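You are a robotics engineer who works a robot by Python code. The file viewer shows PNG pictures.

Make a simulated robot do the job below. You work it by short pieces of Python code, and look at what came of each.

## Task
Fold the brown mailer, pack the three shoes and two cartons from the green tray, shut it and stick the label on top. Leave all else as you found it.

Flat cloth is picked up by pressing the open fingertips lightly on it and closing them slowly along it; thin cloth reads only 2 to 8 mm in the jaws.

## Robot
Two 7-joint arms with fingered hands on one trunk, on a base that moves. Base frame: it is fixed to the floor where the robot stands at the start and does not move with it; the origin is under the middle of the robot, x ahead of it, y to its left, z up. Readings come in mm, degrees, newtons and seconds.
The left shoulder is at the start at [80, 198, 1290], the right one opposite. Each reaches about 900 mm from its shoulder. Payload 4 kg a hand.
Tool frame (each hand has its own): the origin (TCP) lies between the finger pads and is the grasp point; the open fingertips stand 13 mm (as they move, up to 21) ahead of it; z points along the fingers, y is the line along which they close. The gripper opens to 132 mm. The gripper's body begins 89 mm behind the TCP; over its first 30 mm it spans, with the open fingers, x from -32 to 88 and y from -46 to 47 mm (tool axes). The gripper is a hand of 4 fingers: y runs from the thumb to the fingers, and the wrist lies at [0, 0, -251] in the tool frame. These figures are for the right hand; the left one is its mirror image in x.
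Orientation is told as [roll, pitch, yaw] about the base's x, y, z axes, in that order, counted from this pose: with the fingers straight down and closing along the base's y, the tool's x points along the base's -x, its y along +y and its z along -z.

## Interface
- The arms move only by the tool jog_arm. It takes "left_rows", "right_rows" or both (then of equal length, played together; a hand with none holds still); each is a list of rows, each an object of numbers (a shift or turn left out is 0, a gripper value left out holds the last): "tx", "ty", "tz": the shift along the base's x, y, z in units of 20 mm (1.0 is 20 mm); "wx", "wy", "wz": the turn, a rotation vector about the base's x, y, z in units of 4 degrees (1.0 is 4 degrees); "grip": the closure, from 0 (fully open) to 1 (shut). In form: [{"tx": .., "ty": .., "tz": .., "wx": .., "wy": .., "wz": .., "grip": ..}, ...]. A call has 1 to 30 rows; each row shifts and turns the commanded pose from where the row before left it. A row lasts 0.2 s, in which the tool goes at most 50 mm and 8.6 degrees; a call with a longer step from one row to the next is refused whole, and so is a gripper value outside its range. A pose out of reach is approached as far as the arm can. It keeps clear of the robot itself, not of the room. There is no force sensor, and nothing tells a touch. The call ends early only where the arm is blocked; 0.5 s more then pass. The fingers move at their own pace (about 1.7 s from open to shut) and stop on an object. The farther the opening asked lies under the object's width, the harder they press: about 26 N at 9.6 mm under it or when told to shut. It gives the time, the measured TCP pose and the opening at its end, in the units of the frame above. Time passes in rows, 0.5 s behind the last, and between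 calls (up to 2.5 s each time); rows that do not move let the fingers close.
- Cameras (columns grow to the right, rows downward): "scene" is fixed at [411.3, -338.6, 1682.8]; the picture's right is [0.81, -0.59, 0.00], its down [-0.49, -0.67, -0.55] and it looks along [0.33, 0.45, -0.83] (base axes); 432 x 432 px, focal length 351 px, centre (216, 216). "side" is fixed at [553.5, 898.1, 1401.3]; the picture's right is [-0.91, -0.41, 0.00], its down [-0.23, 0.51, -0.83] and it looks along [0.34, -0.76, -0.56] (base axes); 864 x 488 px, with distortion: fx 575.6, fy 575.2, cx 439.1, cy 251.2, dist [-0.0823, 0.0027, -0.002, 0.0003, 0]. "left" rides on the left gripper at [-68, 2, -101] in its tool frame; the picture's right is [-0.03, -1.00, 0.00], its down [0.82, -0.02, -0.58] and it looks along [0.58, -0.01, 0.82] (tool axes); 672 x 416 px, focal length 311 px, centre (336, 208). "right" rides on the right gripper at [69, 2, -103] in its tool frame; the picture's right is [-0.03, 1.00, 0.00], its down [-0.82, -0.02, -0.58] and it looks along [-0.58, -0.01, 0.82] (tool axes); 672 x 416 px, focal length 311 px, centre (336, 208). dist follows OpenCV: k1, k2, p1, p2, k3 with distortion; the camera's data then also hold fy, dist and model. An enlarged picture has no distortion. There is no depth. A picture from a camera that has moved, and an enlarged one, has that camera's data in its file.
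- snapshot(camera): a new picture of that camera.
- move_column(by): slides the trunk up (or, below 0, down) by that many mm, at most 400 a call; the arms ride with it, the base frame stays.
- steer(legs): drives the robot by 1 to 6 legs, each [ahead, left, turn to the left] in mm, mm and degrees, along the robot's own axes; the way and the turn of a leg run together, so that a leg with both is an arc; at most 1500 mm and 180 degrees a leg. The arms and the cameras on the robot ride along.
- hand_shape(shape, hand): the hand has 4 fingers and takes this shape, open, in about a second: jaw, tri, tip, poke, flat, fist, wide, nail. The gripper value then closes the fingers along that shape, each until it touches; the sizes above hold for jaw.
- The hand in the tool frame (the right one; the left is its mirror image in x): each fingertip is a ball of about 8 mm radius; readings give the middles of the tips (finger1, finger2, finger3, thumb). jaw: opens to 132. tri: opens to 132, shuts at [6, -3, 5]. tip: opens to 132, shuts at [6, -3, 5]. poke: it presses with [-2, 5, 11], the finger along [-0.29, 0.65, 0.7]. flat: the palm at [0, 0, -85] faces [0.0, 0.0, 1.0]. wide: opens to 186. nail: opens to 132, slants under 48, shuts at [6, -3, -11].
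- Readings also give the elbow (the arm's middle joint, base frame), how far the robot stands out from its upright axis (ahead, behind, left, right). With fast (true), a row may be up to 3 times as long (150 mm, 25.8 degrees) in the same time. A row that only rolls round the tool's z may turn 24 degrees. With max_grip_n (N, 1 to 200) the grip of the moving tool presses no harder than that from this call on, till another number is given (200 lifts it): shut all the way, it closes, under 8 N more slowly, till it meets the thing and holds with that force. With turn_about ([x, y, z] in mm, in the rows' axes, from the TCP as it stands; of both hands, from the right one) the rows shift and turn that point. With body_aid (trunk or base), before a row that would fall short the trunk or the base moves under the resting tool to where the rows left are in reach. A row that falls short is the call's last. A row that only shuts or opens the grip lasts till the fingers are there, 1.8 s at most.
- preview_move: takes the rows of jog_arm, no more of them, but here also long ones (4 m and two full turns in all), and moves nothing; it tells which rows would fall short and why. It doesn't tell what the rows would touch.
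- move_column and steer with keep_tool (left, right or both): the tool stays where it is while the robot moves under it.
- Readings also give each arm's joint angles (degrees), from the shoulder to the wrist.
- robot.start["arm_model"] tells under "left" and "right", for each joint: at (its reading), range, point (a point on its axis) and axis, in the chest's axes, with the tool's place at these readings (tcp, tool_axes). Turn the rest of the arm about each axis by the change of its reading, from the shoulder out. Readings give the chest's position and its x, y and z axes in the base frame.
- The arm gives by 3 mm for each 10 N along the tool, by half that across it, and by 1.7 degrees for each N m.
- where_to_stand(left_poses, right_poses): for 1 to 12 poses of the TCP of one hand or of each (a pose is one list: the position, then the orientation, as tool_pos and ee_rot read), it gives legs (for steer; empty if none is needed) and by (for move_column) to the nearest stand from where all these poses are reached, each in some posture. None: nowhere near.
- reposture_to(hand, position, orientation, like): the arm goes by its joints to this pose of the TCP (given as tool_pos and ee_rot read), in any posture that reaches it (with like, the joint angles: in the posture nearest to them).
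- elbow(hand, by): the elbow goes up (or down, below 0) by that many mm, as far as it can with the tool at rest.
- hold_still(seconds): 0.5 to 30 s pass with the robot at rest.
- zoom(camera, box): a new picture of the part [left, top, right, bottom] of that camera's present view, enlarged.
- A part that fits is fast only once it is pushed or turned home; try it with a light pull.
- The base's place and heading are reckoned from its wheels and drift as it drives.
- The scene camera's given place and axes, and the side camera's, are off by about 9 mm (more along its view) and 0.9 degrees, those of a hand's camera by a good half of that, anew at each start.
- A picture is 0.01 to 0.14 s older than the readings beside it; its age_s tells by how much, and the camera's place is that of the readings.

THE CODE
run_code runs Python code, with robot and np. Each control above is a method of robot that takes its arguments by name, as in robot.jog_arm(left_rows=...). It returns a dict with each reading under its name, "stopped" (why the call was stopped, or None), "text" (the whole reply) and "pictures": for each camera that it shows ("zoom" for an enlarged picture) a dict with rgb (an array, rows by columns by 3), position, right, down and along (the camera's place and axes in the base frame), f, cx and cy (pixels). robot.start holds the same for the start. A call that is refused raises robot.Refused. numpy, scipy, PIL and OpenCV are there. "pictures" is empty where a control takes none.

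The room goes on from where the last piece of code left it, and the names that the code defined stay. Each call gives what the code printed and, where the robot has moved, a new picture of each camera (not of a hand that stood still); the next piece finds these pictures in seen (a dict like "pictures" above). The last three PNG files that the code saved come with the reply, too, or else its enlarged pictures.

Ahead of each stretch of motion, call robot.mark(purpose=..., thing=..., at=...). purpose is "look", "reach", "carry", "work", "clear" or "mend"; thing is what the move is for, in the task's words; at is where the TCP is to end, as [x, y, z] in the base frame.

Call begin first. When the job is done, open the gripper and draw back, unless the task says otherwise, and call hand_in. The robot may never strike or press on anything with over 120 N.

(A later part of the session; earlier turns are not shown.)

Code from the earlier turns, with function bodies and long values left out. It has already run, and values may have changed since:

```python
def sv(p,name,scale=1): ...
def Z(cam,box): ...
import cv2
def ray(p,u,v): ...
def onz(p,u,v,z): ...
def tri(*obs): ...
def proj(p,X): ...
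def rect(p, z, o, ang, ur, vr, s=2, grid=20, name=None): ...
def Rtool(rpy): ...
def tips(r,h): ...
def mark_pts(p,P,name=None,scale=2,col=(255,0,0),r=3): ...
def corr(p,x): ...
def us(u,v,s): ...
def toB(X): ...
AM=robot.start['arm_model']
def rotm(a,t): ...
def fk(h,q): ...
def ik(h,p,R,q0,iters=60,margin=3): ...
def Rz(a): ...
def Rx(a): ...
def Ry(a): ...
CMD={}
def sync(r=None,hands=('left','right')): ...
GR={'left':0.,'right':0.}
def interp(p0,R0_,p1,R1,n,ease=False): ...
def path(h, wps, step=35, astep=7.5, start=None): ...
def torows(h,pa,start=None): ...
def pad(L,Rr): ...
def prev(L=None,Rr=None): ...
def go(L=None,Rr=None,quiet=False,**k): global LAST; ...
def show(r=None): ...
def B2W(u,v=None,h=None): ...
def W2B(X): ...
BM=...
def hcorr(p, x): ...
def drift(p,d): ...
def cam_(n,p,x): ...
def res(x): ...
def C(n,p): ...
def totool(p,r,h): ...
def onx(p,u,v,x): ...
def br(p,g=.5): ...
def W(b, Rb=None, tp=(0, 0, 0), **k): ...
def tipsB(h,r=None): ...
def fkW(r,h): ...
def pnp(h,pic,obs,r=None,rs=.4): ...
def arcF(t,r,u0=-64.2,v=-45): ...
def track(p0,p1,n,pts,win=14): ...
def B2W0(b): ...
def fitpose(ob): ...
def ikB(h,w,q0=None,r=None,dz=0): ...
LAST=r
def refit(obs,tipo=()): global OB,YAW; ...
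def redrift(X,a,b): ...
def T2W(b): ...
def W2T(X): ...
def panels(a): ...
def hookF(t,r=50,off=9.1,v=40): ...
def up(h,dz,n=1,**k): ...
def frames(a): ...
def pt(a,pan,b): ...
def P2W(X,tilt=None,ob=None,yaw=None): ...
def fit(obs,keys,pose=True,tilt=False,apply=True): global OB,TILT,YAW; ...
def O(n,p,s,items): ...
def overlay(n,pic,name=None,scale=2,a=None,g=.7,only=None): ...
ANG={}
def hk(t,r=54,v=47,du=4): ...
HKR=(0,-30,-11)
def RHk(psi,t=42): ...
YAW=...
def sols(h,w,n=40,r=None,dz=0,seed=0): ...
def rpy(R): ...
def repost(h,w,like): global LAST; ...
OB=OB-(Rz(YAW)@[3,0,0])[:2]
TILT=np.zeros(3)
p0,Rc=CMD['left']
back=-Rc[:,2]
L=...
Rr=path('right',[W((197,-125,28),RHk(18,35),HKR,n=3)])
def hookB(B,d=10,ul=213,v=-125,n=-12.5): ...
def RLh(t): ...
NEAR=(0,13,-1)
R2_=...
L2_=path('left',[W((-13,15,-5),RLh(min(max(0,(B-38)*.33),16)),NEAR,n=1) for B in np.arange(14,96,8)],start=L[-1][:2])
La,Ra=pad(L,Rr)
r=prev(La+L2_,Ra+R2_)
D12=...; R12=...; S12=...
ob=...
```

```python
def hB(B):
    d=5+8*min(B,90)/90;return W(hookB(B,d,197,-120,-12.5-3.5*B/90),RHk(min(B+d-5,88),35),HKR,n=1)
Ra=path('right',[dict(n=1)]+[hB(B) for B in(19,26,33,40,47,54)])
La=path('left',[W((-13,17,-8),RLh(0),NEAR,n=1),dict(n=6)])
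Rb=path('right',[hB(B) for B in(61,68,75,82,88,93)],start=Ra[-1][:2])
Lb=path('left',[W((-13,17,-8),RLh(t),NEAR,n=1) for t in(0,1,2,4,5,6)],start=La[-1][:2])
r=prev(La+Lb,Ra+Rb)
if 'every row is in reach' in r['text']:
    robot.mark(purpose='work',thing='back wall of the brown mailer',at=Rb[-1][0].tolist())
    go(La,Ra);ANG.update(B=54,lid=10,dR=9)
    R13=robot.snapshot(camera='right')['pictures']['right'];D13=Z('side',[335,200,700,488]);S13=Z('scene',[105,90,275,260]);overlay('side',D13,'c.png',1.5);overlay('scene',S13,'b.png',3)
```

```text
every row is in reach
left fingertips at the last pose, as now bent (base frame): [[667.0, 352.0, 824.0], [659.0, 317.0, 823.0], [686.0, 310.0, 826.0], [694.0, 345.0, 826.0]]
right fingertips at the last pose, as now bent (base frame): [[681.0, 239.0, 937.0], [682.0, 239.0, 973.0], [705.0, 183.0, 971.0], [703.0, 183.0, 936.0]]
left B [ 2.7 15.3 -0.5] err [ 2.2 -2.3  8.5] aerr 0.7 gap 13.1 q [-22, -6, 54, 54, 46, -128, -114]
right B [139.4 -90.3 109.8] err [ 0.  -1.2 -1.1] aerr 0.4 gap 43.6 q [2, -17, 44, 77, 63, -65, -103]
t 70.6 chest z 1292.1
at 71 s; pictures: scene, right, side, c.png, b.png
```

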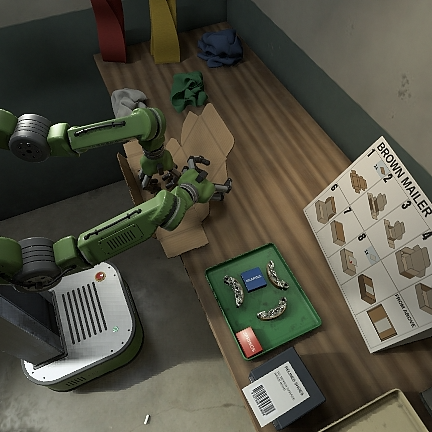

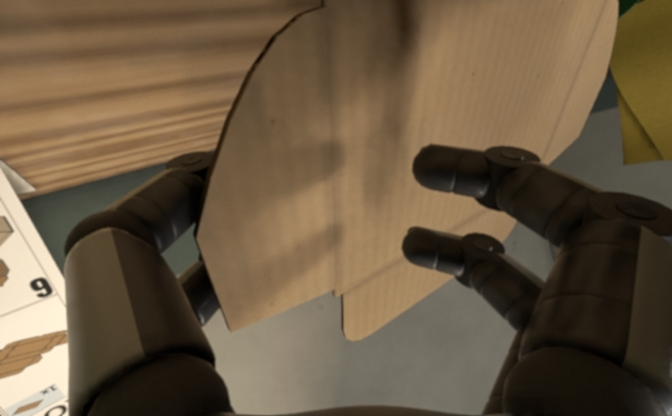

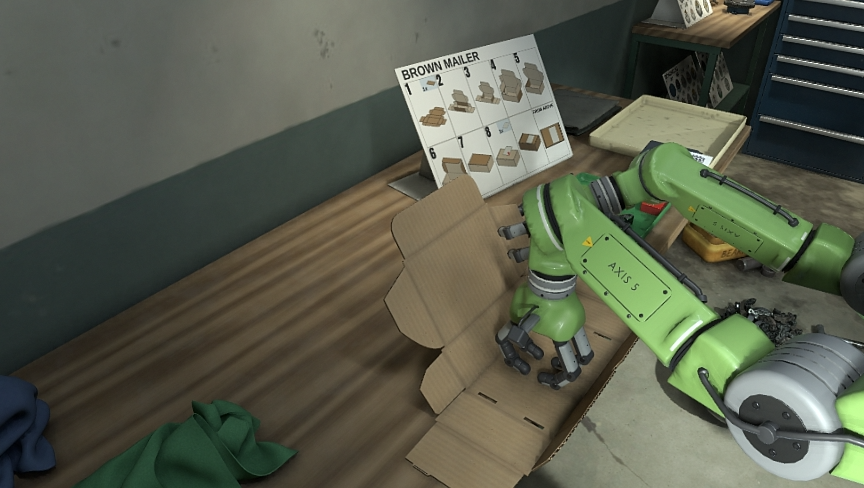

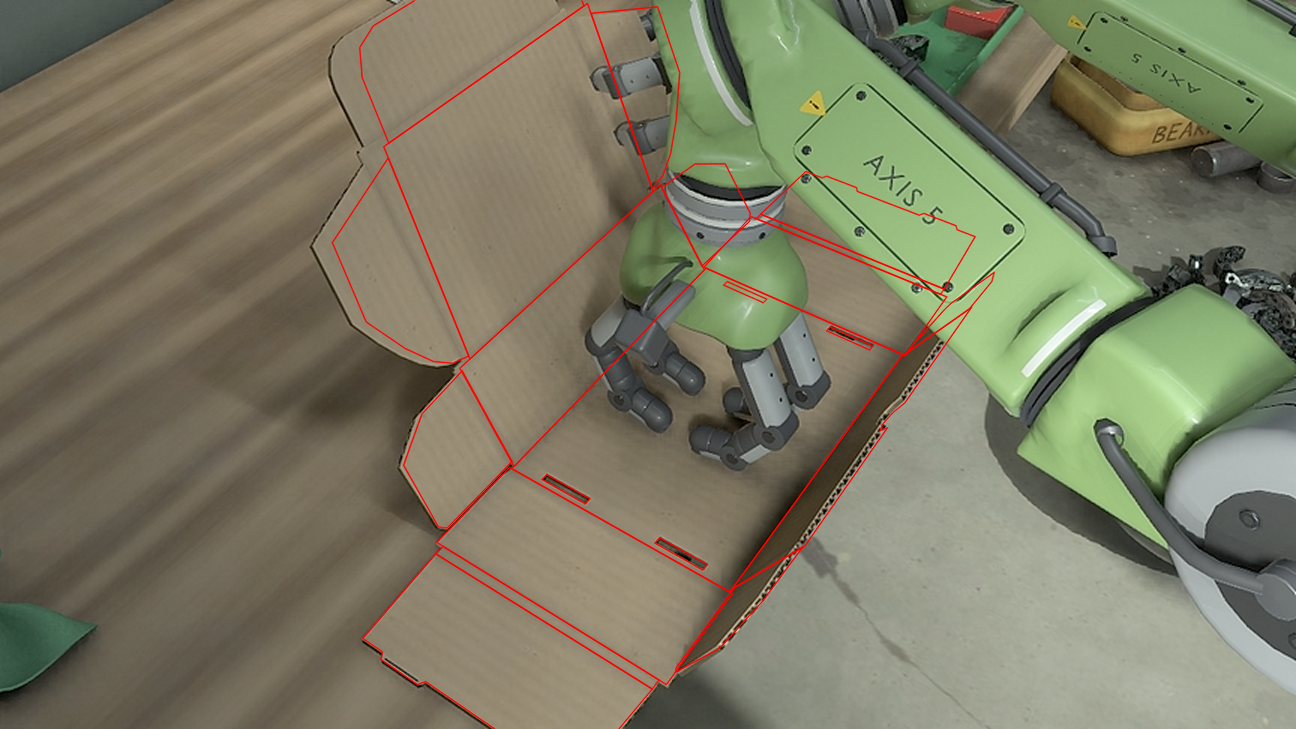

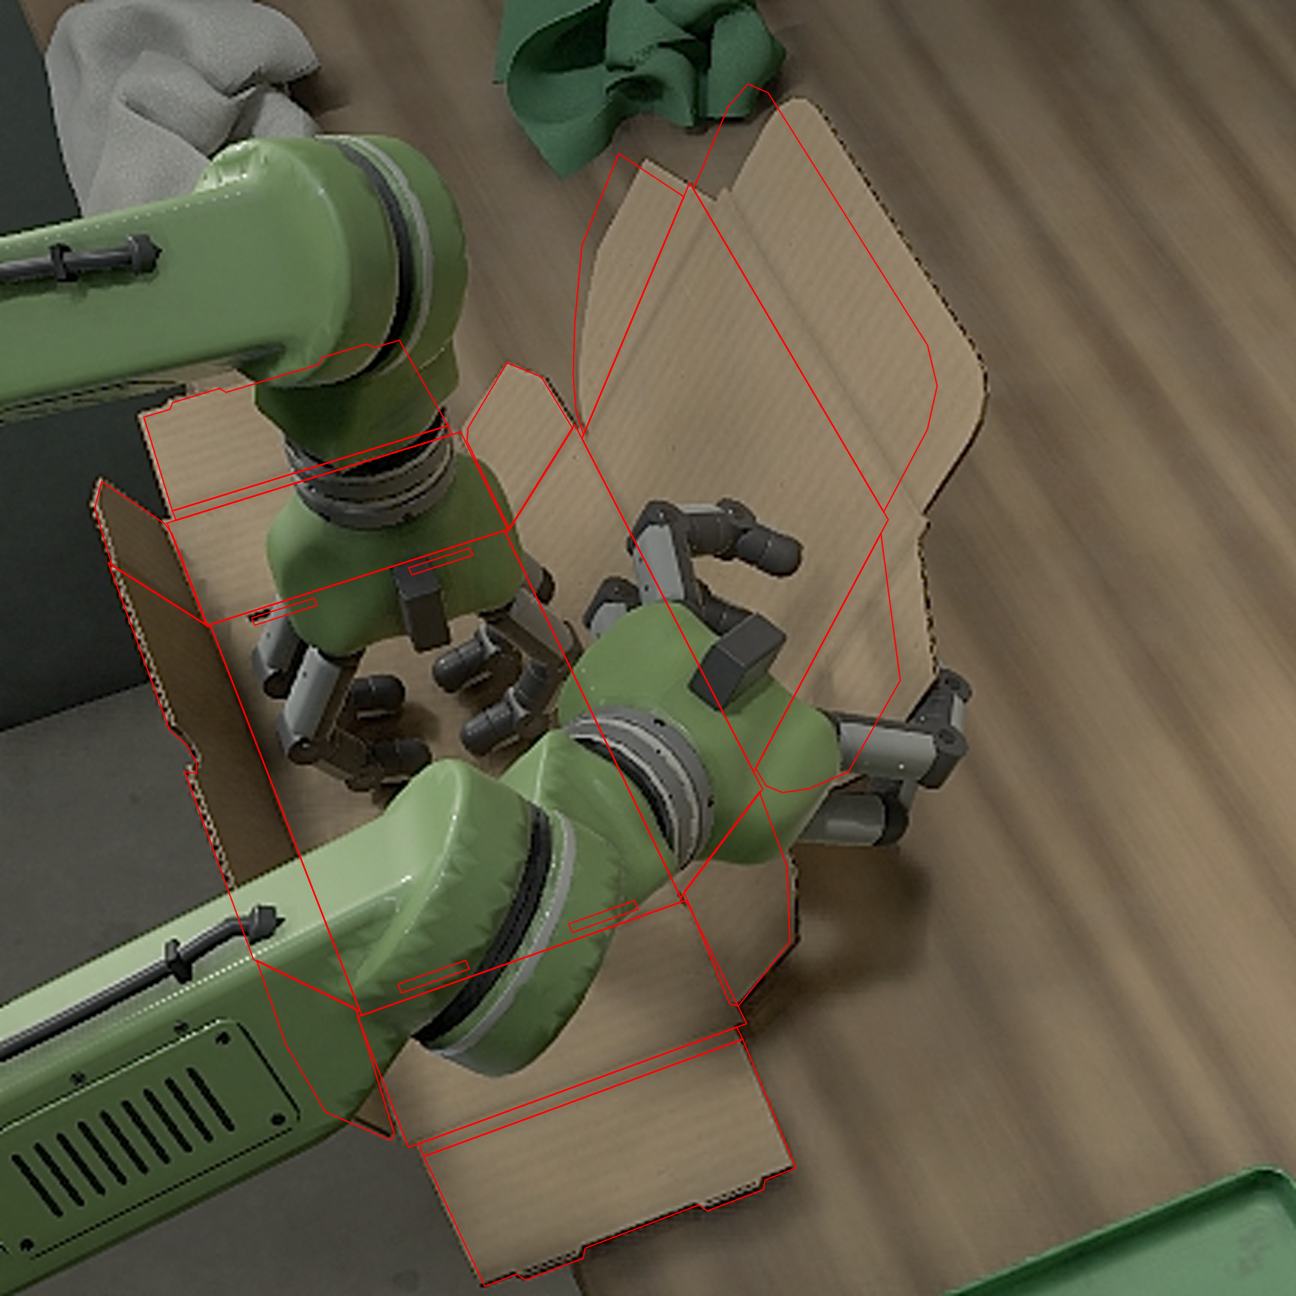

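```python
ob=O('side',D13,1.5,[('dL','lidL',(312,246)),('eBL','earLb',(400,466)),('lid',(257.5,96),(359,152))])+O('scene',S13,3,[('dL','lidL',(645,160)),('eBL','earLb',(507,361)),('lid',(257.5,96),(724,190)),('lid',(257.5,-96),(928,521)),('eFL','earLf',(100,479))])+O('right',R13,1,[('dR','lidR',(231,331)),('dR',(186,-150.2),(196,237))])
fit(ob,['F','B','lid','dR'],pose=False)
def hB(B):
    d=5;return W(hookB(B,d,197,-120,-13.5),RHk(min(B+d-6,88),35),HKR,n=1)
Rb=path('right',[hB(B) for B in(63,70,77,84,90,95)])
Lb=path('left',[W((-13,17,-8),RLh(t),NEAR,n=1) for t in(0,1,2,4,5,6)])
r=prev(Lb,Rb)
if 'every row is in reach' in r['text']:
    go(Lb,Rb);ANG.update(B=93,lid=6,dR=6)
    R14=robot.snapshot(camera='right')['pictures']['right'];D14=Z('side',[335,200,700,488]);S14=Z('scene',[95,80,265,250]);overlay('side',D14,'c.png',1.5);overlay('scene',S14,'b.png',3)
```

```text
T [33.3  0.5] yaw-T -1.1 tilt [-0.  0. -0.] {'F': 60.1, 'B': 51.4, 'lid': 5.7, 'dR': 8.2}
res [1.2 0.9 1.5 1.6 1.4 1.2 1.  1.1 2.1 1.9]
every row is in reach
left fingertips at the last pose, as now bent (base frame): [[667.0, 352.0, 823.0], [659.0, 317.0, 823.0], [686.0, 310.0, 826.0], [695.0, 345.0, 825.0]]
right fingertips at the last pose, as now bent (base frame): [[684.0, 239.0, 936.0], [685.0, 238.0, 972.0], [706.0, 182.0, 971.0], [705.0, 183.0, 935.0]]
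left B [ 0.6 13.7  1. ] err [-0.3 -3.4  8.6] aerr 0.6 gap 13.1 q [-23, -11, 54, 62, 41, -123, -117]
right B [ 54.9 -89.2 133.4] err [ 1.1 -0.3 -0.1] aerr 0.4 gap 43.3 q [3, -29, 25, 99, 93, -43, -158]
t 72.3 chest z 1292.0
at 72 s; pictures: scene, right, left, side, c.png, b.png
```

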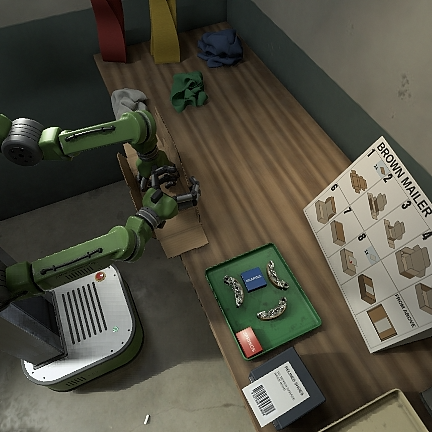

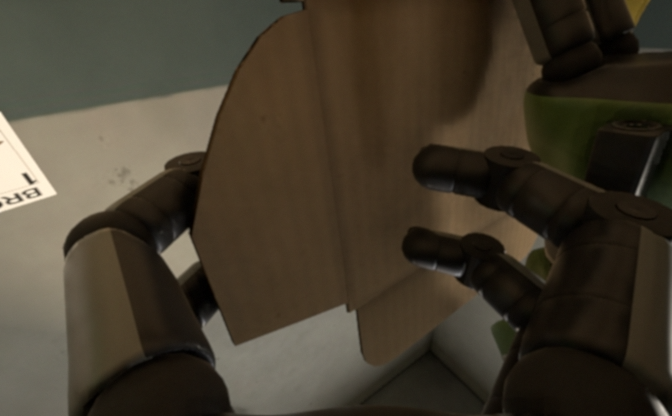

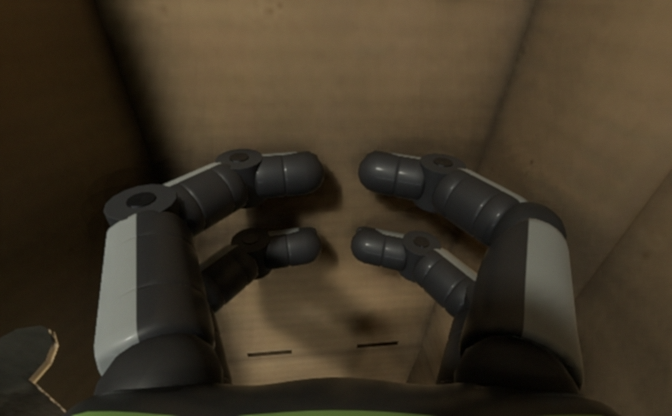

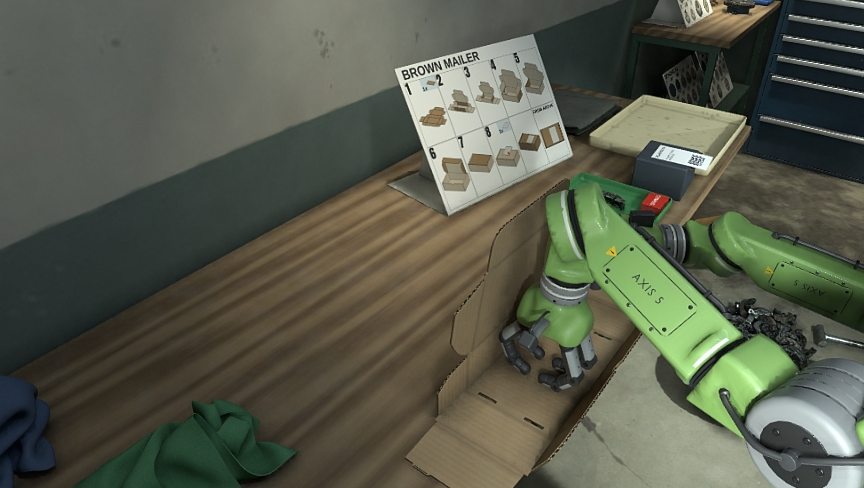

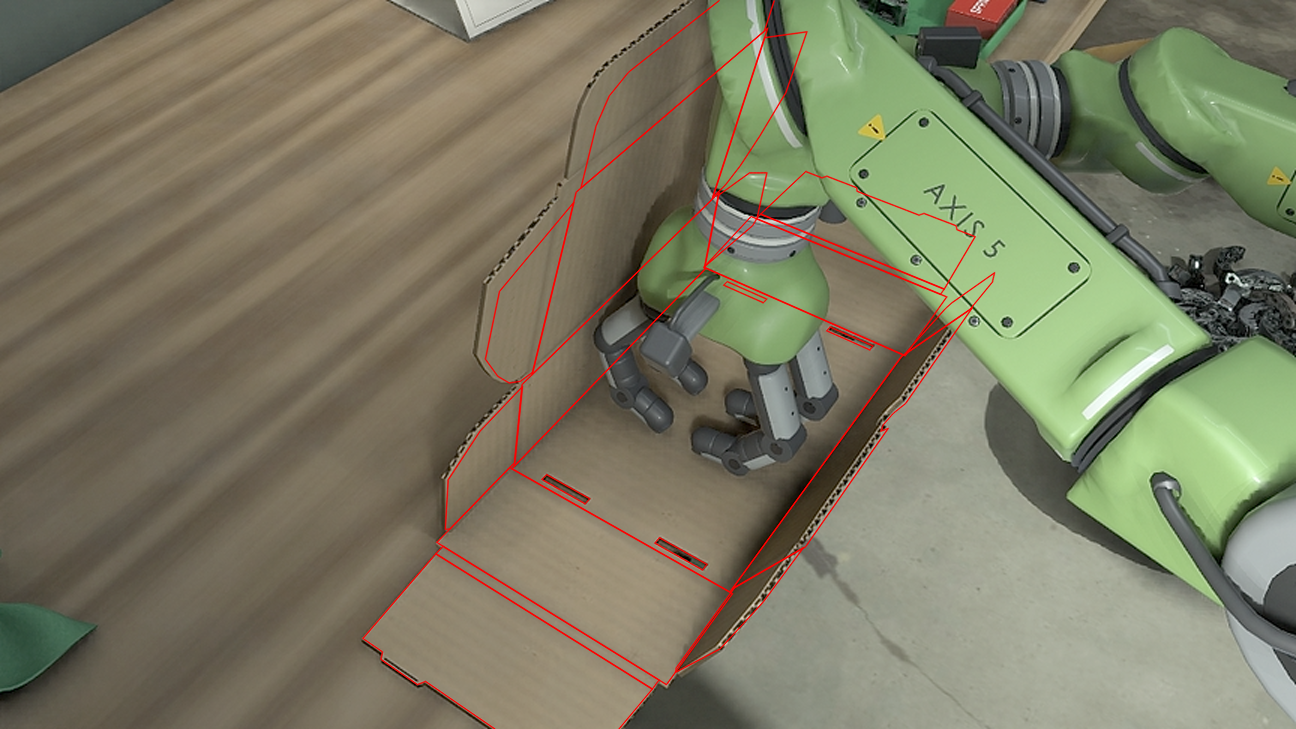

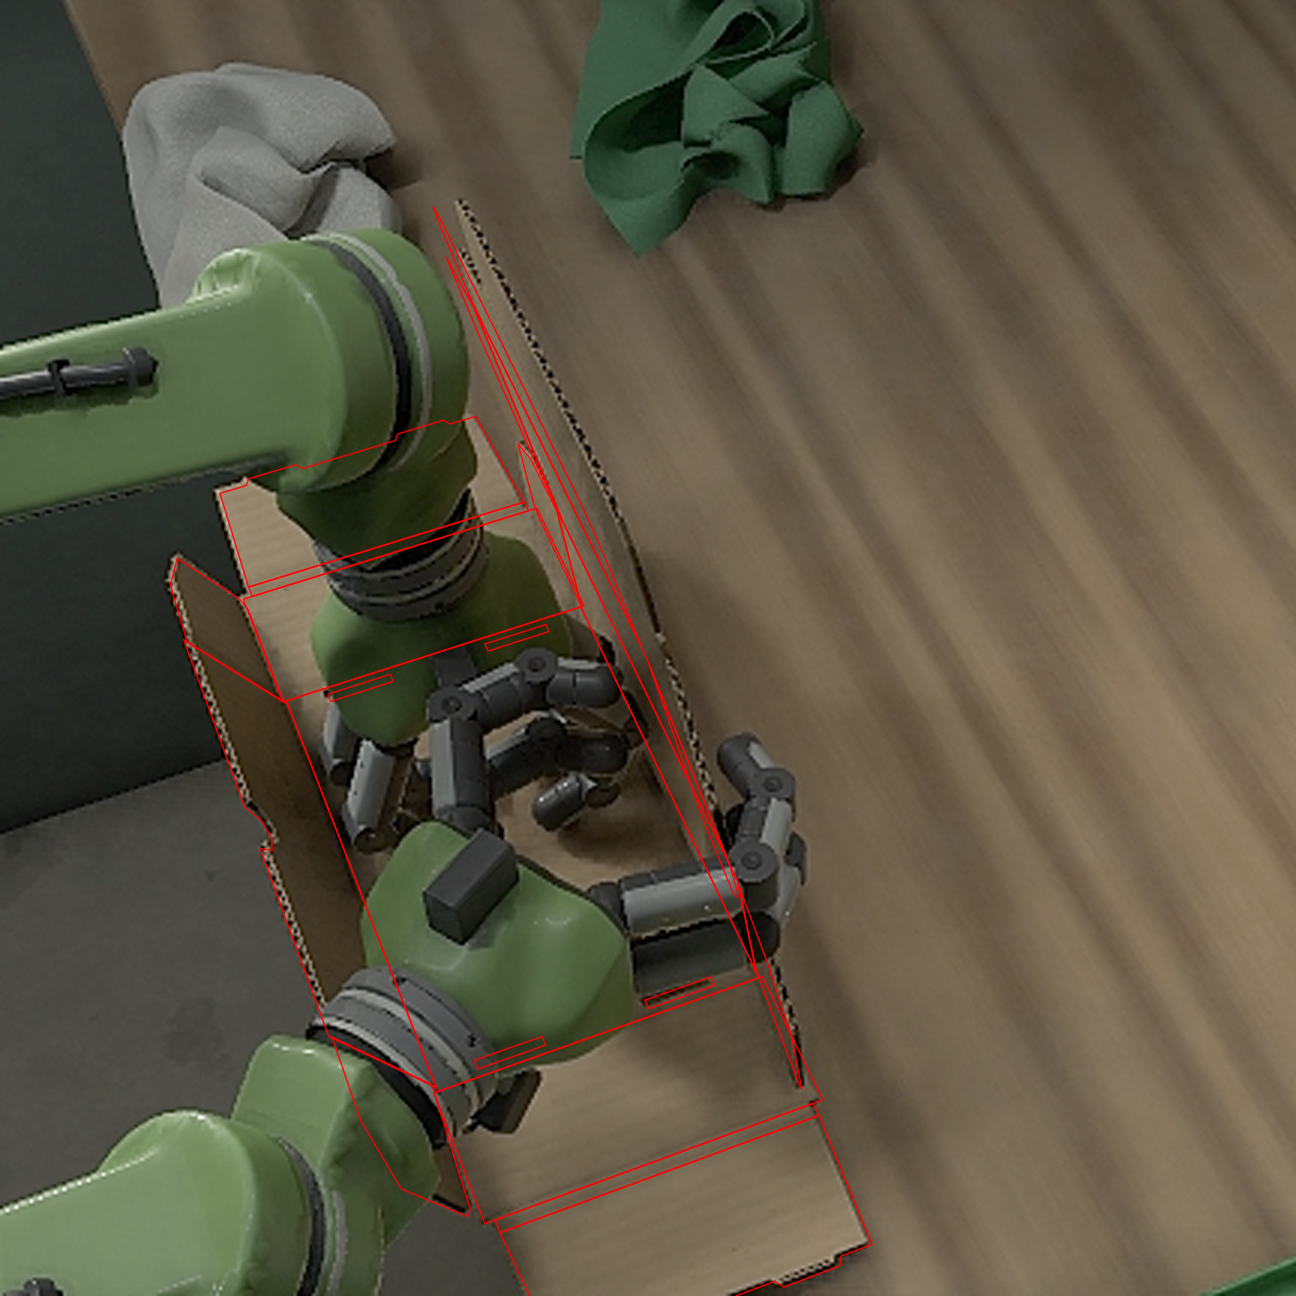

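```python
print(ANG, OB, YAW, TILT)
p=robot.snapshot(camera='side')['pictures']['side']; sv(p,'a.png',1.5)
p=robot.snapshot(camera='scene')['pictures']['scene']; sv(p,'b.png',2.5)
```

```text
{'F': np.float64(60.115601303049104), 'SR': np.float64(1.873034139053427), 'IR': np.float64(0.14144203816605916), 'eBR': np.float64(4.222675821442285), 'dR': 6, 'eFR': np.float64(-3.720836940104299), 'B': 93, 'lid': 6} [674.2 314.3] -13.74252614136148 [-0.  0. -0.]
at 72 s; pictures: a.png, b.png
```

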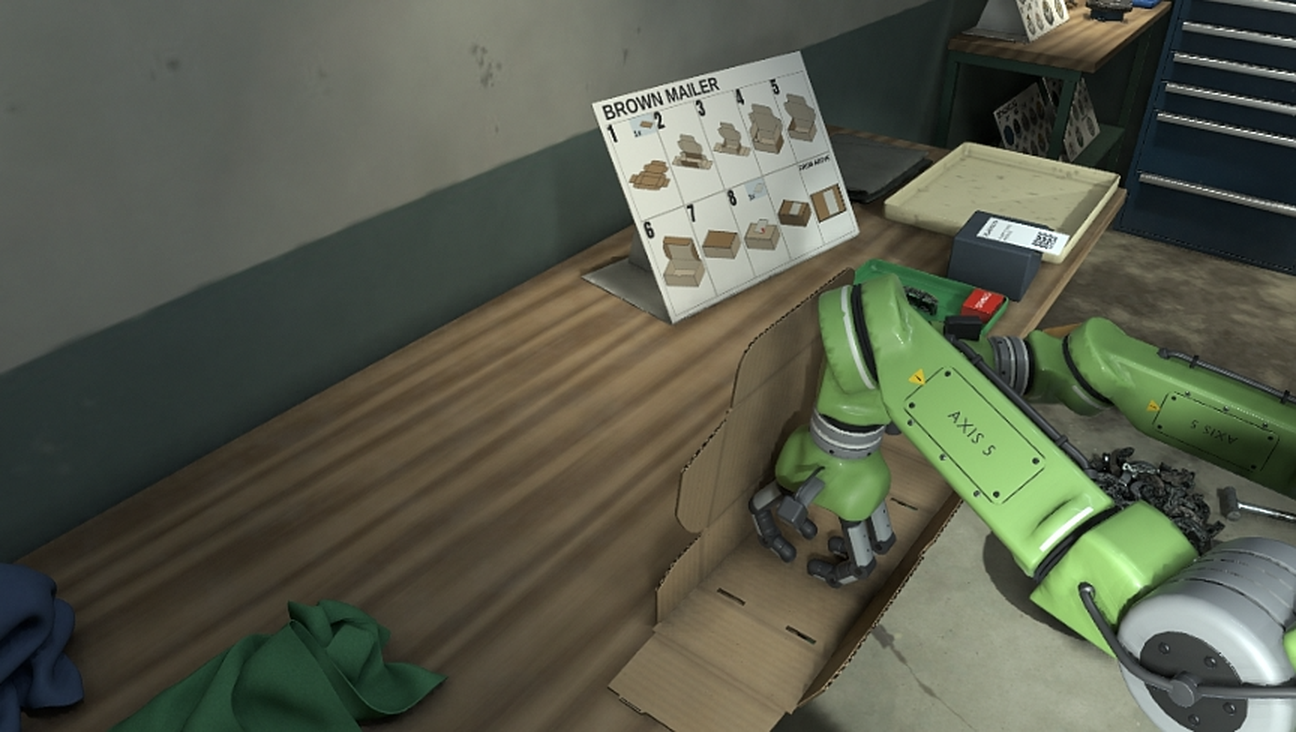

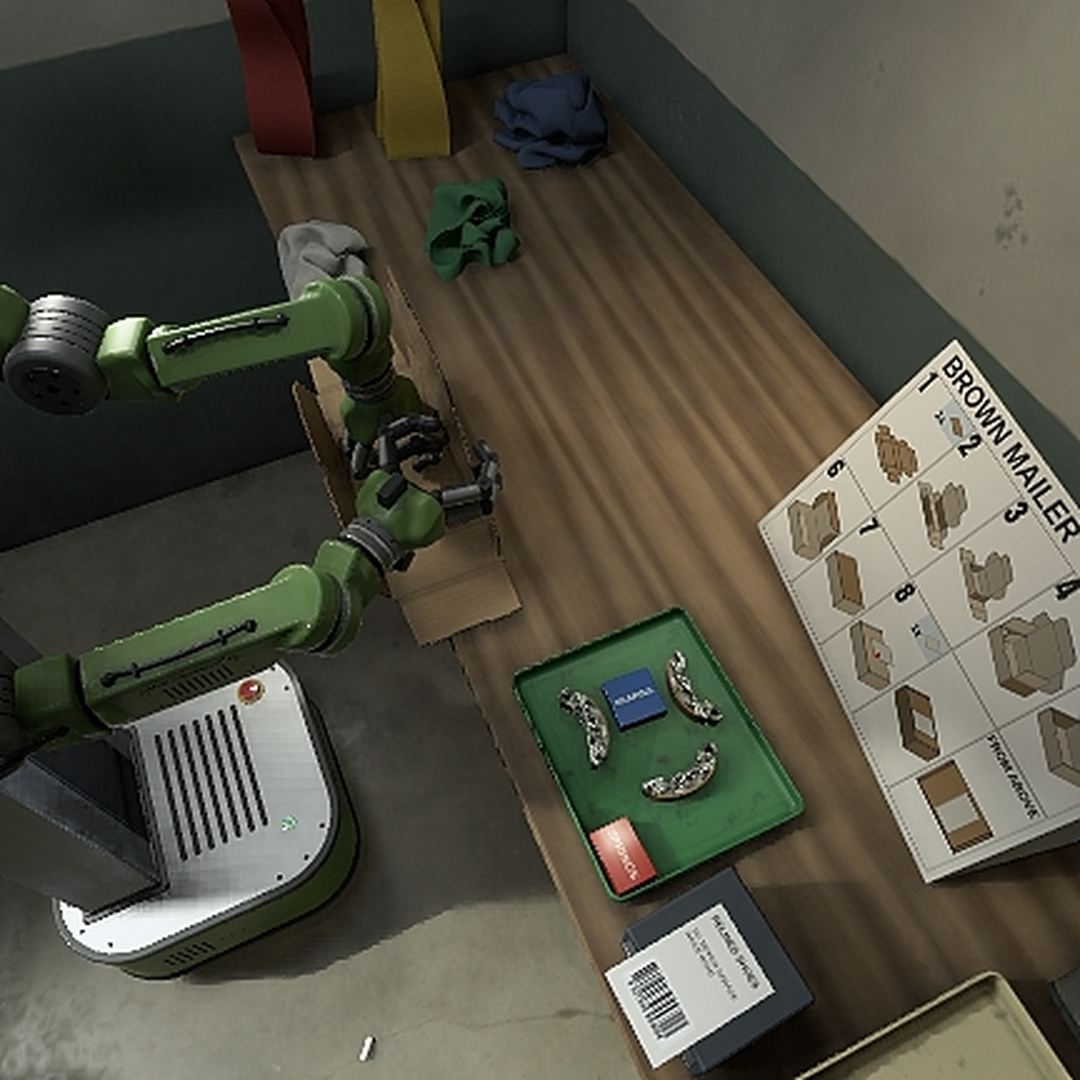

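```python
p=Z('side',[385,30,585,220]); sv(p,'a.png',2); print(p['rgb'].shape)
p=Z('side',[395,170,690,488]); overlay('side',p,'b.png',1.5)
show()
print(AM['left']['range'],AM['right']['range'])
print(BM)
```

```text
(486, 864, 3)
left B [ 0.6 13.7  1. ] err [-0.3 -3.4  8.6] aerr 0.6 gap 13.1 q [-23, -11, 54, 62, 41, -123, -117]
right B [ 54.9 -89.2 133.4] err [ 1.1 -0.3 -0.1] aerr 0.4 gap 43.3 q [3, -29, 25, 99, 93, -43, -158]
t 72.3 chest z 1292.0
[[-107.0, 107.0], [-66.0, 124.0], [-26.0, 95.0], [2.0, 147.0], [-164.0, 164.0], [-164.0, 164.0], [-172.0, 172.0]] [[-107.0, 107.0], [-66.0, 124.0], [-26.0, 95.0], [2.0, 147.0], [-164.0, 164.0], [-164.0, 164.0], [-172.0, 172.0]]
{'Lin_f': (-60.2, 237.7), 'Lin_b': (60.2, 237.7), 'Rin_f': (-60.2, -237.7), 'Rin_b': (60.2, -237.7), 'slotLf': (-35, 101.2), 'slotLb': (35, 101.2), 'slotRf': (-35, -101.2), 'slotRb': (35, -101.2), 'cLf': (-68.2, 106), 'cLb': (68.2, 106), 'cRf': (-68.2, -106), 'cRb': (68.2, -106), 'lidL': (231.7, 150.2), 'lidR': (231.7, -150.2), 'earRf': (-110.8, -166.3), 'earRb': (110.8, -166.3), 'earLb': (110.8, 166.3), 'earLf': (-110.8, 166.3)}
at 72 s; pictures: a.png, b.png
```

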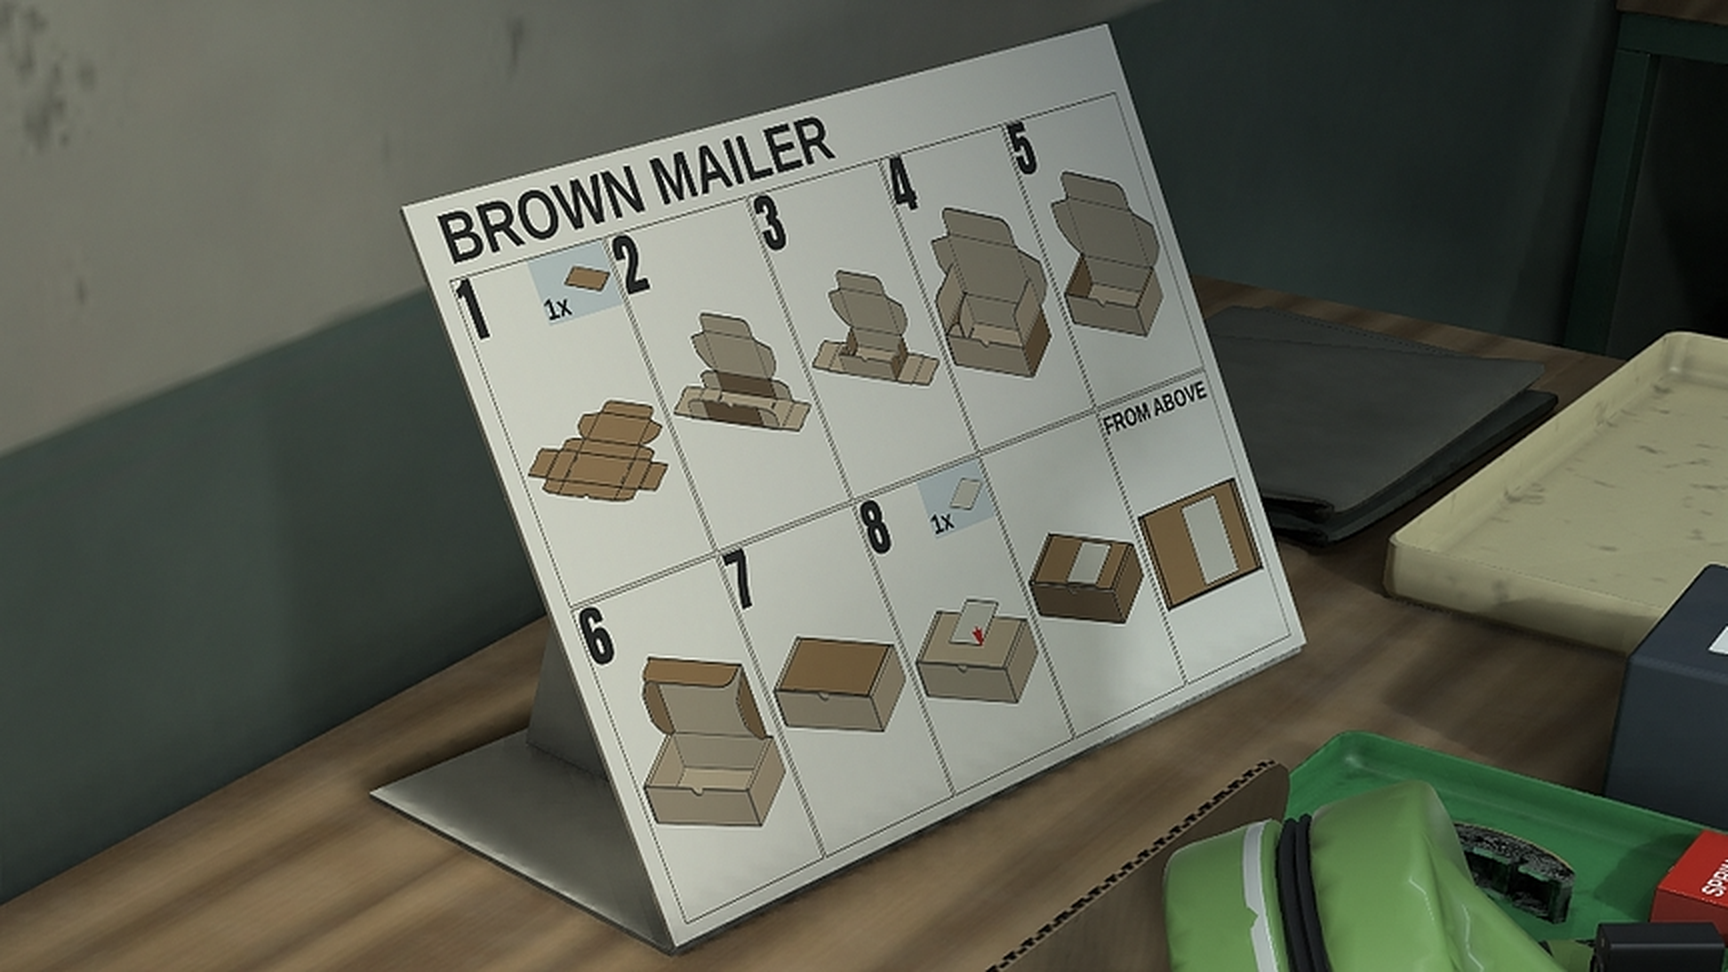

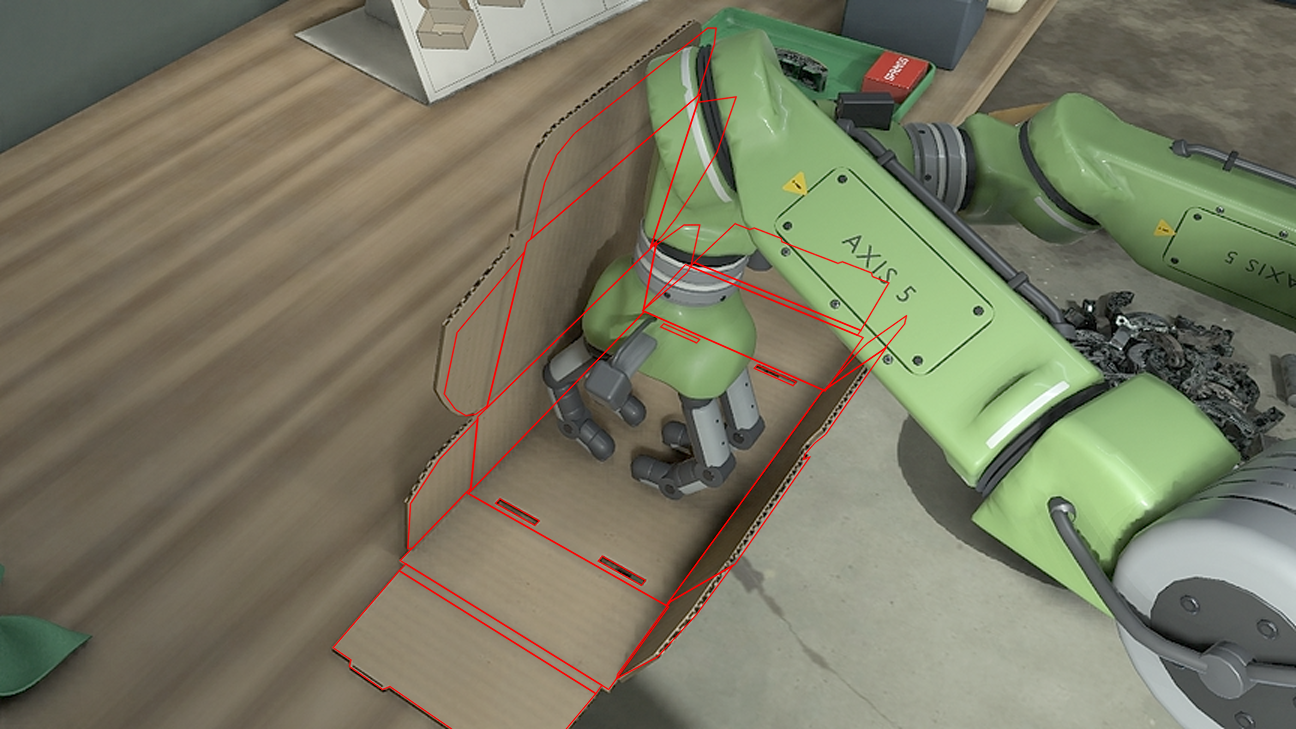

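```python
SHAPE={'left':'nail','right':'nail'}
def finger2d(gap,shape):
    s=np.clip((60-gap)/12,0,1) if shape=='nail' else 0
    by=gap/2+8;ball=np.array([by,5-16*s]);dip=np.array([by+20*s,-17-2*s]);m=np.array([33.,-97]);L1,L2=53,37
    d=np.linalg.norm(dip-m);e=(dip-m)/d;a=min((L1**2-L2**2+d*d)/(2*d),L1);hh=np.sqrt(max(L1**2-a*a,0));pip=m+a*e+hh*np.array([e[1],-e[0]])
    return ball,dip,pip,m
def handsph(h,gap,shape):
    b,d,p,m=finger2d(gap,shape);P=[];sx=1 if h=='right' else -1
    for x,xn in((18,'c'),(-18,'o')):   # c: camera side
        for s,sn in((1,'+'),(-1,'-')):
            for q,r,nm in[(b,8,'ball'),((b+d)/2,8.5,'dist'),(d,9.5,'dip'),(d+(p-d)/3,9.5,'mid'),(d+(p-d)*2/3,9.5,'mid'),(p,10.5,'pip'),(p+(m-p)/3,11,'prox'),(p+(m-p)*2/3,11,'prox'),(m,13,'mcp')]:
                P.append((sx*x,s*q[0],q[1],r,nm+sn+xn))
    for x in(-15,15):
        for y in(-27,0,27):
            for z in(-109,-125):P.append((x,y,z,20,'palm'))
    for y in(-8,12):
        P.append((sx*72,y,-106,17,'cam'));P.append((sx*50,y,-125,14,'cam'));P.append((-sx*50,y,-155,16,'box'))
    for z in range(-150,-261,-22):P.append((0,0,z,44,'wrist'))
    return np.array([q[:3] for q in P],float),np.array([q[3] for q in P]),[q[4] for q in P]
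def dpoly(X,P):
    c=P.mean(0);n=np.linalg.svd(P-c)[2];e1,e2,nn=n
    q=np.c_[(X-c)@e1,(X-c)@e2];z=(X-c)@nn;Q=np.c_[(P-c)@e1,(P-c)@e2].astype(np.float32)
    d=np.array([max(0,-cv2.pointPolygonTest(Q,(float(a),float(b)),True)) for a,b in q]);return np.hypot(d,z)-1.1
def handB(h,pose,shape=None):
    p,R,g=pose;sh=shape or SHAPE[h];X,r,nm=handsph(h,(186 if sh=='wide' else 132)*(1-g),sh)
    return np.array([W2B(x) for x in p+X@R.T]),r,nm
def clear(h,pose,a,other=None,lim=8,shape=None):
    X,r,nm=handB(h,pose,shape);o=[]
    for k,P in panels(a).items():
        if k.startswith('slot'):continue
        d=dpoly(X,P)-r;i=d.argmin()
        if d[i]<lim:o.append('%s:%s %.0f'%(k,nm[i],d[i]))
    T=np.array([W2T(B2W(x)) for x in X]);d=np.hypot(np.maximum(0,-T[:,0]),np.maximum(X[:,2],0))-r;i=d.argmin()
    if d[i]<lim:o.append('TABLE:%s %.0f'%(nm[i],d[i]))
    if other is not None:
        Y,r2,n2=handB('left' if h=='right' else 'right',other);D=np.linalg.norm(X[:,None]-Y[None],axis=2)-r[:,None]-r2[None];i,j=np.unravel_index(D.argmin(),D.shape)
        if D[i,j]<lim+15:o.append('HAND:%s/%s %.0f'%(nm[i],n2[j],D[i,j]))
    return o
def here(h): return (CMD[h][0],CMD[h][1],GR[h])
def ikpath(h,P,q0=None,every=3):
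    q=q0 if q0 is not None else LAST[h+'_joint angles'];o=[]
    for i,(p,R,g) in enumerate(P):
        q,e=ikB(h,dict(p=p,R=R),q)
        if i%every==0 or i==len(P)-1 or e>1:o.append((i,q.round().astype(int).tolist(),round(float(e),1)))
    return o
def earpt(k,e,wall,s,r,off=9.1):
    sg=1 if k[2]=='L' else -1;su=1 if k[1]=='B' else -1
    return pt({k[1]:wall,k:e},k,(su*(66+s),sg*(104.5+r),1.1-off))
gE=1-10/132;PN=(18,13,-11);PF=(-18,13,-11)
A0=dict(ANG,B=70,lid=3,dR=2)
wp=[hB(88),hB(81),hB(74),hB(67)]
w=hB(64);w['p']=w['p']+Rz(YAW)@np.array([0,-22,-2]);wp.append(w)
w=hB(63);w['p']=w['p']+Rz(YAW)@np.array([0,-52,-6]);wp.append(w)
P1=path('right',wp)
for i,q in enumerate(P1):print(i,W2B(q[0]),clear('right',q,dict(A0,B=max(70,[86,79,72,70,70,70][i])),here('left')))
print(ikpath('right',P1))
```

```text
0 [ 69.9 -89.1 133.1] ['dR:mid-c -4', 'HAND:mid+o/box 9']
1 [ 86.  -89.1 131.6] ['dR:mid-c -4', 'HAND:pip+c/box 15']
2 [101.8 -89.1 128.2] ['dR:mid-c -4', 'HAND:pip+c/box 20']
3 [117.  -89.1 122.9] ['lid:ball+o 5', 'dR:mid-c 5']
4 [ 123.3 -111.1  118.1] ['lid:ball+o -4', 'dR:ball+o -3']
5 [ 125.4 -141.1  113.1] ['dR:ball+o -8']
[(0, [2, -27, 26, 96, 90, -43, -156], 0.0), (3, [2, -23, 42, 85, 65, -58, -112], 0.1), (5, [11, -20, 42, 81, 72, -69, -111], 0.0)]
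at 72 s; pictures: none, as the robot has not moved
```

```python
def sh(w,d,**k):
    w=dict(w);w['p']=w['p']+Rz(YAW)@np.array(d,float);w.update(k);return w
wp=[hB(89),hB(83),hB(77),sh(hB(72),(0,-5,0)),sh(hB(70),(-2,-28,-3)),sh(hB(70),(-8,-56,-8))]
P1=path('right',wp)
for i,q in enumerate(P1):print(i,W2B(q[0]),clear('right',q,dict(A0,B=max(70,[87,81,75,70,70,70][i])),here('left')))
RE=lambda p,t,y=0: Rz(y)@Ry(-p)@Rx(t)
wp2=[W((135,-185,100),RE(45,40),PN,g=.8,n=3),W(earpt('eBR',0,70,38,56,34),RE(10,43),PN,g=gE,n=5),W(earpt('eBR',0,70,38,52,20),RE(5,45),PN,n=1)]
es=[0,0,0]
for e in(12,28,44,60,76,90):
    wp2.append(W(earpt('eBR',e,72,38-8*e/90,50),RE(5,45,-e/6),PN,n=1))
P2=path('right',wp+wp2)[len(P1):]
E=[0]*9+[12,28,44,60,76,90]
for i,q in enumerate(P2):print(i,W2B(q[0]),clear('right',q,dict(A0,eBR=E[i],B=70+2*(E[i]>0)),here('left')))
print(ikpath('right',P1+P2))
```

```text
0 [ 67.6 -89.1 133.2] ['dR:mid-c -4', 'HAND:mid+o/box 8']
1 [ 81.4 -89.1 132.3] ['dR:mid-c -4', 'HAND:pip+o/box 13']
2 [ 95.1 -89.1 129.9] ['dR:mid-c -4', 'HAND:pip+c/box 17']
3 [106.2 -94.1 126.9] ['dR:ball-c -2']
4 [ 108.5 -117.1  122.4] ['dR:ball-c 2']
5 [ 102.5 -145.1  117.4] []
0 [ 121.6 -159.4  111.9] ['dR:ball+o -8']
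1 [ 140.6 -173.6  106.4] ['dR:dip+o -5']
2 [ 159.6 -187.9  100.9] []
3 [ 154.  -182.8   83. ] ['dR:mid+c 7']
4 [ 148.4 -177.7   65.2] ['dR:mid+c 5']
5 [ 142.8 -172.7   47.3] ['dR:pip+c 5']
6 [ 137.2 -167.6   29.5] ['dR:pip+c 7', 'TABLE:dip-c 6']
7 [ 131.6 -162.5   11.7] ['TABLE:dip-c -9']
8 [ 117.2 -157.9   14.6] ['eBR:dip+c 1', 'dR:pip+c 8', 'TABLE:dip-c -6']
9 [  95.3 -157.4   21.4] ['eBR:dip+c -10', 'dR:pip+o 6', 'IR:dip-c 5', 'TABLE:dip-c 0']
10 [  81.5 -155.9   24.3] ['eBR:dip+c -9', 'dR:pip+o 0', 'SR:dist-c 8', 'sR:dist-c 5', 'IR:dip-c -2', 'TABLE:dip-c 3']
11 [  68.8 -150.7   26.9] ['eBR:dip+c -9', 'dR:pip+o 4', 'SR:dist-c 7', 'sR:dip-c 4', 'IR:dip-c 1', 'TABLE:dip-c 6']
12 [  58.1 -142.1   28.8] ['eBR:dip+c -9', 'SR:dip-c 4', 'sR:dip-c 3', 'IR:dip-c 3', 'TABLE:dip-c 8']
13 [  50.2 -131.1   29.8] ['eBR:dip+c -10', 'SR:dip-c 5', 'sR:mid-c 6', 'IR:mid-c 6']
14 [  46.1 -120.    29.7] ['eBR:dip+c -10', 'SR:dip-c 5']
[(0, [2, -27, 25, 96, 92, -42, -158], 0.3), (3, [3, -25, 39, 88, 69, -55, -120], 0.0), (6, [15, -18, 42, 80, 77, -75, -111], 0.1), (9, [17, 1, 43, 58, 79, -97, -89], 0.0), (12, [14, 12, 39, 42, 79, -107, -75], 0.0), (15, [14, 8, 45, 38, 83, -116, -62], 0.0), (18, [13, -11, 55, 51, 81, -112, -54], 0.0), (20, [10, -18, 58, 58, 77, -105, -51], 0.0)]
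at 72 s; pictures: none, as the robot has not moved
```

```python
gJ=1-4/132;PN=(18,10,5);PF=(-18,10,5)
wp=[hB(89),hB(83),hB(77),sh(hB(72),(0,-5,0)),sh(hB(70),(-2,-28,-3)),sh(hB(69),(-6,-60,-8)),W((108,-188,100),RE(55,37),n=2)]
P1=path('right',wp)
for i,q in enumerate(P1):print(i,W2B(q[0]),clear('right',q,dict(A0,B=max(70,([87,81,75]+[70]*9)[i])),here('left')))
print('open',clear('right',(P1[-1][0],P1[-1][1],0),A0,here('left'),shape='jaw'))
g0=GR['right'];GR['right']=0
wpB=[W((125,-195,70),RE(30,42),PN,g=.5,n=4),W(earpt('eBR',0,70,38,56,26),RE(5,45),PN,g=gJ,n=4),W(earpt('eBR',0,70,36,50,13),RE(5,45),PN,n=1)]
EB=[14,30,46,62,78,92,101]
for e in EB: wpB.append(W(earpt('eBR',e,72,36-8*e/90,48),RE(5,45,-e/4.5),PN,n=1))
PB=path('right',wpB,start=P1[-1][:2]);GR['right']=g0
E=[0]*9+EB
for i,q in enumerate(PB):print(i,W2B(q[0]),clear('right',q,dict(A0,eBR=E[i],B=70+2*(E[i]>0)),here('left'),shape='jaw'))
GR['right']=gJ
A1=dict(A0,eBR=70)
wpF=[W((22,-135,46),RE(5,45,-18),PN,n=1),W((-60,-186,56),RE(8,42,-5),PF,n=3),W((-108,-182,42),RE(8,42,0),PF,n=2),W(earpt('eFR',0,60,40,52,22),RE(8,42),PF,n=1)]
EF=[0,14,30,46,62,78,92,101]
for e in EF: wpF.append(W(earpt('eFR',e,62,38-12*e/90,48),RE(8,42,e/4.5),PF,n=1))
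PFr=path('right',wpF,start=PB[-1][:2]);GR['right']=g0
E=[0]*7+EF
for i,q in enumerate(PFr):print(i,W2B(q[0]),clear('right',q,dict(A1,eFR=E[i],F=60+2*(i>6)),here('left'),shape='jaw'))
for x in ikpath('right',P1+PB+PFr):print(x)
```

```text
0 [ 67.6 -89.1 133.2] ['dR:mid-c -4', 'HAND:mid+o/box 8']
1 [ 81.4 -89.1 132.3] ['dR:mid-c -4', 'HAND:pip+o/box 13']
2 [ 95.1 -89.1 129.9] ['dR:mid-c -4', 'HAND:pip+c/box 17']
3 [106.2 -94.1 126.9] ['dR:ball-c -2']
4 [ 108.5 -117.1  122.4] ['dR:ball-c 2']
5 [ 106.7 -149.1  116.6] []
6 [ 107.3 -168.6  108.3] ['dR:ball+o 7']
7 [ 108. -188.  100.] []
open []
0 [ 116.5 -192.4   94.1] ['dR:ball+o -2']
1 [ 125.  -196.9   88.2] ['dR:dist+o -3']
2 [ 133.6 -201.3   82.3] []
3 [ 142.1 -205.8   76.4] []
4 [ 137.  -197.1   63.8] []
5 [ 131.9 -188.4   51.2] []
6 [ 126.8 -179.8   38.6] []
7 [ 121.7 -171.1   26. ] ['TABLE:ball-c 6']
8 [ 108.8 -165.1   28.5] ['eBR:dip+c -1']
9 [  91.7 -164.9   33.1] ['eBR:dip+c -3']
10 [  77.9 -163.3   35.8] ['eBR:dist+c -0']
11 [  65.1 -158.1   38.2] ['eBR:ball+c 0']
12 [  54.4 -149.7   39.9] ['eBR:ball+c -0']
13 [  46.4 -138.9   40.7] ['eBR:ball+c 0']
14 [  42.1 -128.2   40.5] ['eBR:ball+c 0']
15 [  40.7 -121.    39.9] ['eBR:ball+c -0']
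0 [  36.1 -150.7   44. ] ['eBR:ball+c 0']
1 [  -2.  -165.6   46.2] []
2 [ -40.2 -180.4   48.4] []
3 [ -78.3 -195.2   50.5] []
4 [-101.8 -194.    43.5] []
5 [-125.4 -192.8   36.5] []
6 [-122.5 -167.3   19.3] []
7 [-109.3 -163.3   24.9] ['eFR:dist+o -3']
8 [ -97.3 -165.    28.9] ['eFR:dist+o -2']
9 [ -83.8 -163.3   33.2] ['eFR:ball+o 0']
10 [ -71.3 -158.1   37. ] ['eFR:ball+o -0']
11 [ -60.7 -149.7   39.8] ['eFR:ball+o 0']
12 [ -52.6 -138.9   41.2] ['eFR:ball+o 0']
13 [ -48.  -128.1   41. ] ['eFR:ball+o -0']
14 [ -46.4 -120.9   40.2] ['eFR:ball+o 0']
(0, [2, -27, 25, 96, 92, -42, -158], 0.3)
(3, [3, -25, 39, 88, 69, -55, -120], 0.0)
(6, [16, -21, 42, 83, 78, -76, -113], 0.0)
(9, [20, -8, 45, 66, 80, -97, -92], 0.0)
(12, [18, 7, 43, 47, 83, -110, -77], 0.0)
(15, [15, 19, 37, 32, 83, -116, -66], 0.0)
(18, [15, -2, 52, 45, 84, -117, -56], 0.0)
(21, [13, -20, 59, 60, 78, -107, -49], 0.0)
(24, [15, -22, 60, 61, 79, -109, -48], 0.0)
(27, [27, -41, 70, 72, 93, -133, -54], 0.0)
(30, [25, -47, 65, 78, 90, -131, -61], 0.0)
(33, [20, -36, 67, 67, 94, -136, -57], 0.0)
(36, [13, -24, 67, 55, 97, -141, -57], 0.0)
(38, [10, -20, 65, 52, 98, -142, -58], 0.1)
at 72 s; pictures: none, as the robot has not moved
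```

```python
wp=[hB(89),hB(83),hB(77),sh(hB(72),(0,-5,0)),sh(hB(70),(-2,-28,-3)),sh(hB(69),(-8,-62,-8)),W((112,-205,98),RE(50,38),n=2)]
P1=path('right',wp)
r=prev(None,P1)
assert 'every row is in reach' in r['text']
robot.mark(purpose='clear',thing='back wall of the brown mailer',at=P1[-1][0].tolist())
go(None,P1)
r=robot.hand_shape(shape='jaw',hand='right');LAST=r;GR['right']=0;SHAPE['right']='jaw';show()
ANG.update(B=70,lid=3,dR=2)
ps=Z('side',[395,170,690,488]); overlay('side',ps,'a.png',1.5)
pc=Z('scene',[105,100,255,270]); overlay('scene',pc,'b.png',2.5)
print(tips(r,'right'))
```

```text
every row is in reach
right fingertips at the last pose, as now bent (base frame): [[707.0, 112.0, 922.0], [729.0, 107.0, 949.0], [745.0, 54.0, 925.0], [723.0, 60.0, 898.0]]
Traceback (most recent call last):
  File "code69", line 6, in <module>
    go(None,P1)
    ~~^^^^^^^^^
  File "code14", line 52, in go
    r=robot.jog_arm(**kw);LAST=r;LOG.append(r)
Refused: row 7 steps farther than a row can; nothing moved
at 72 s; pictures: scene, side
```

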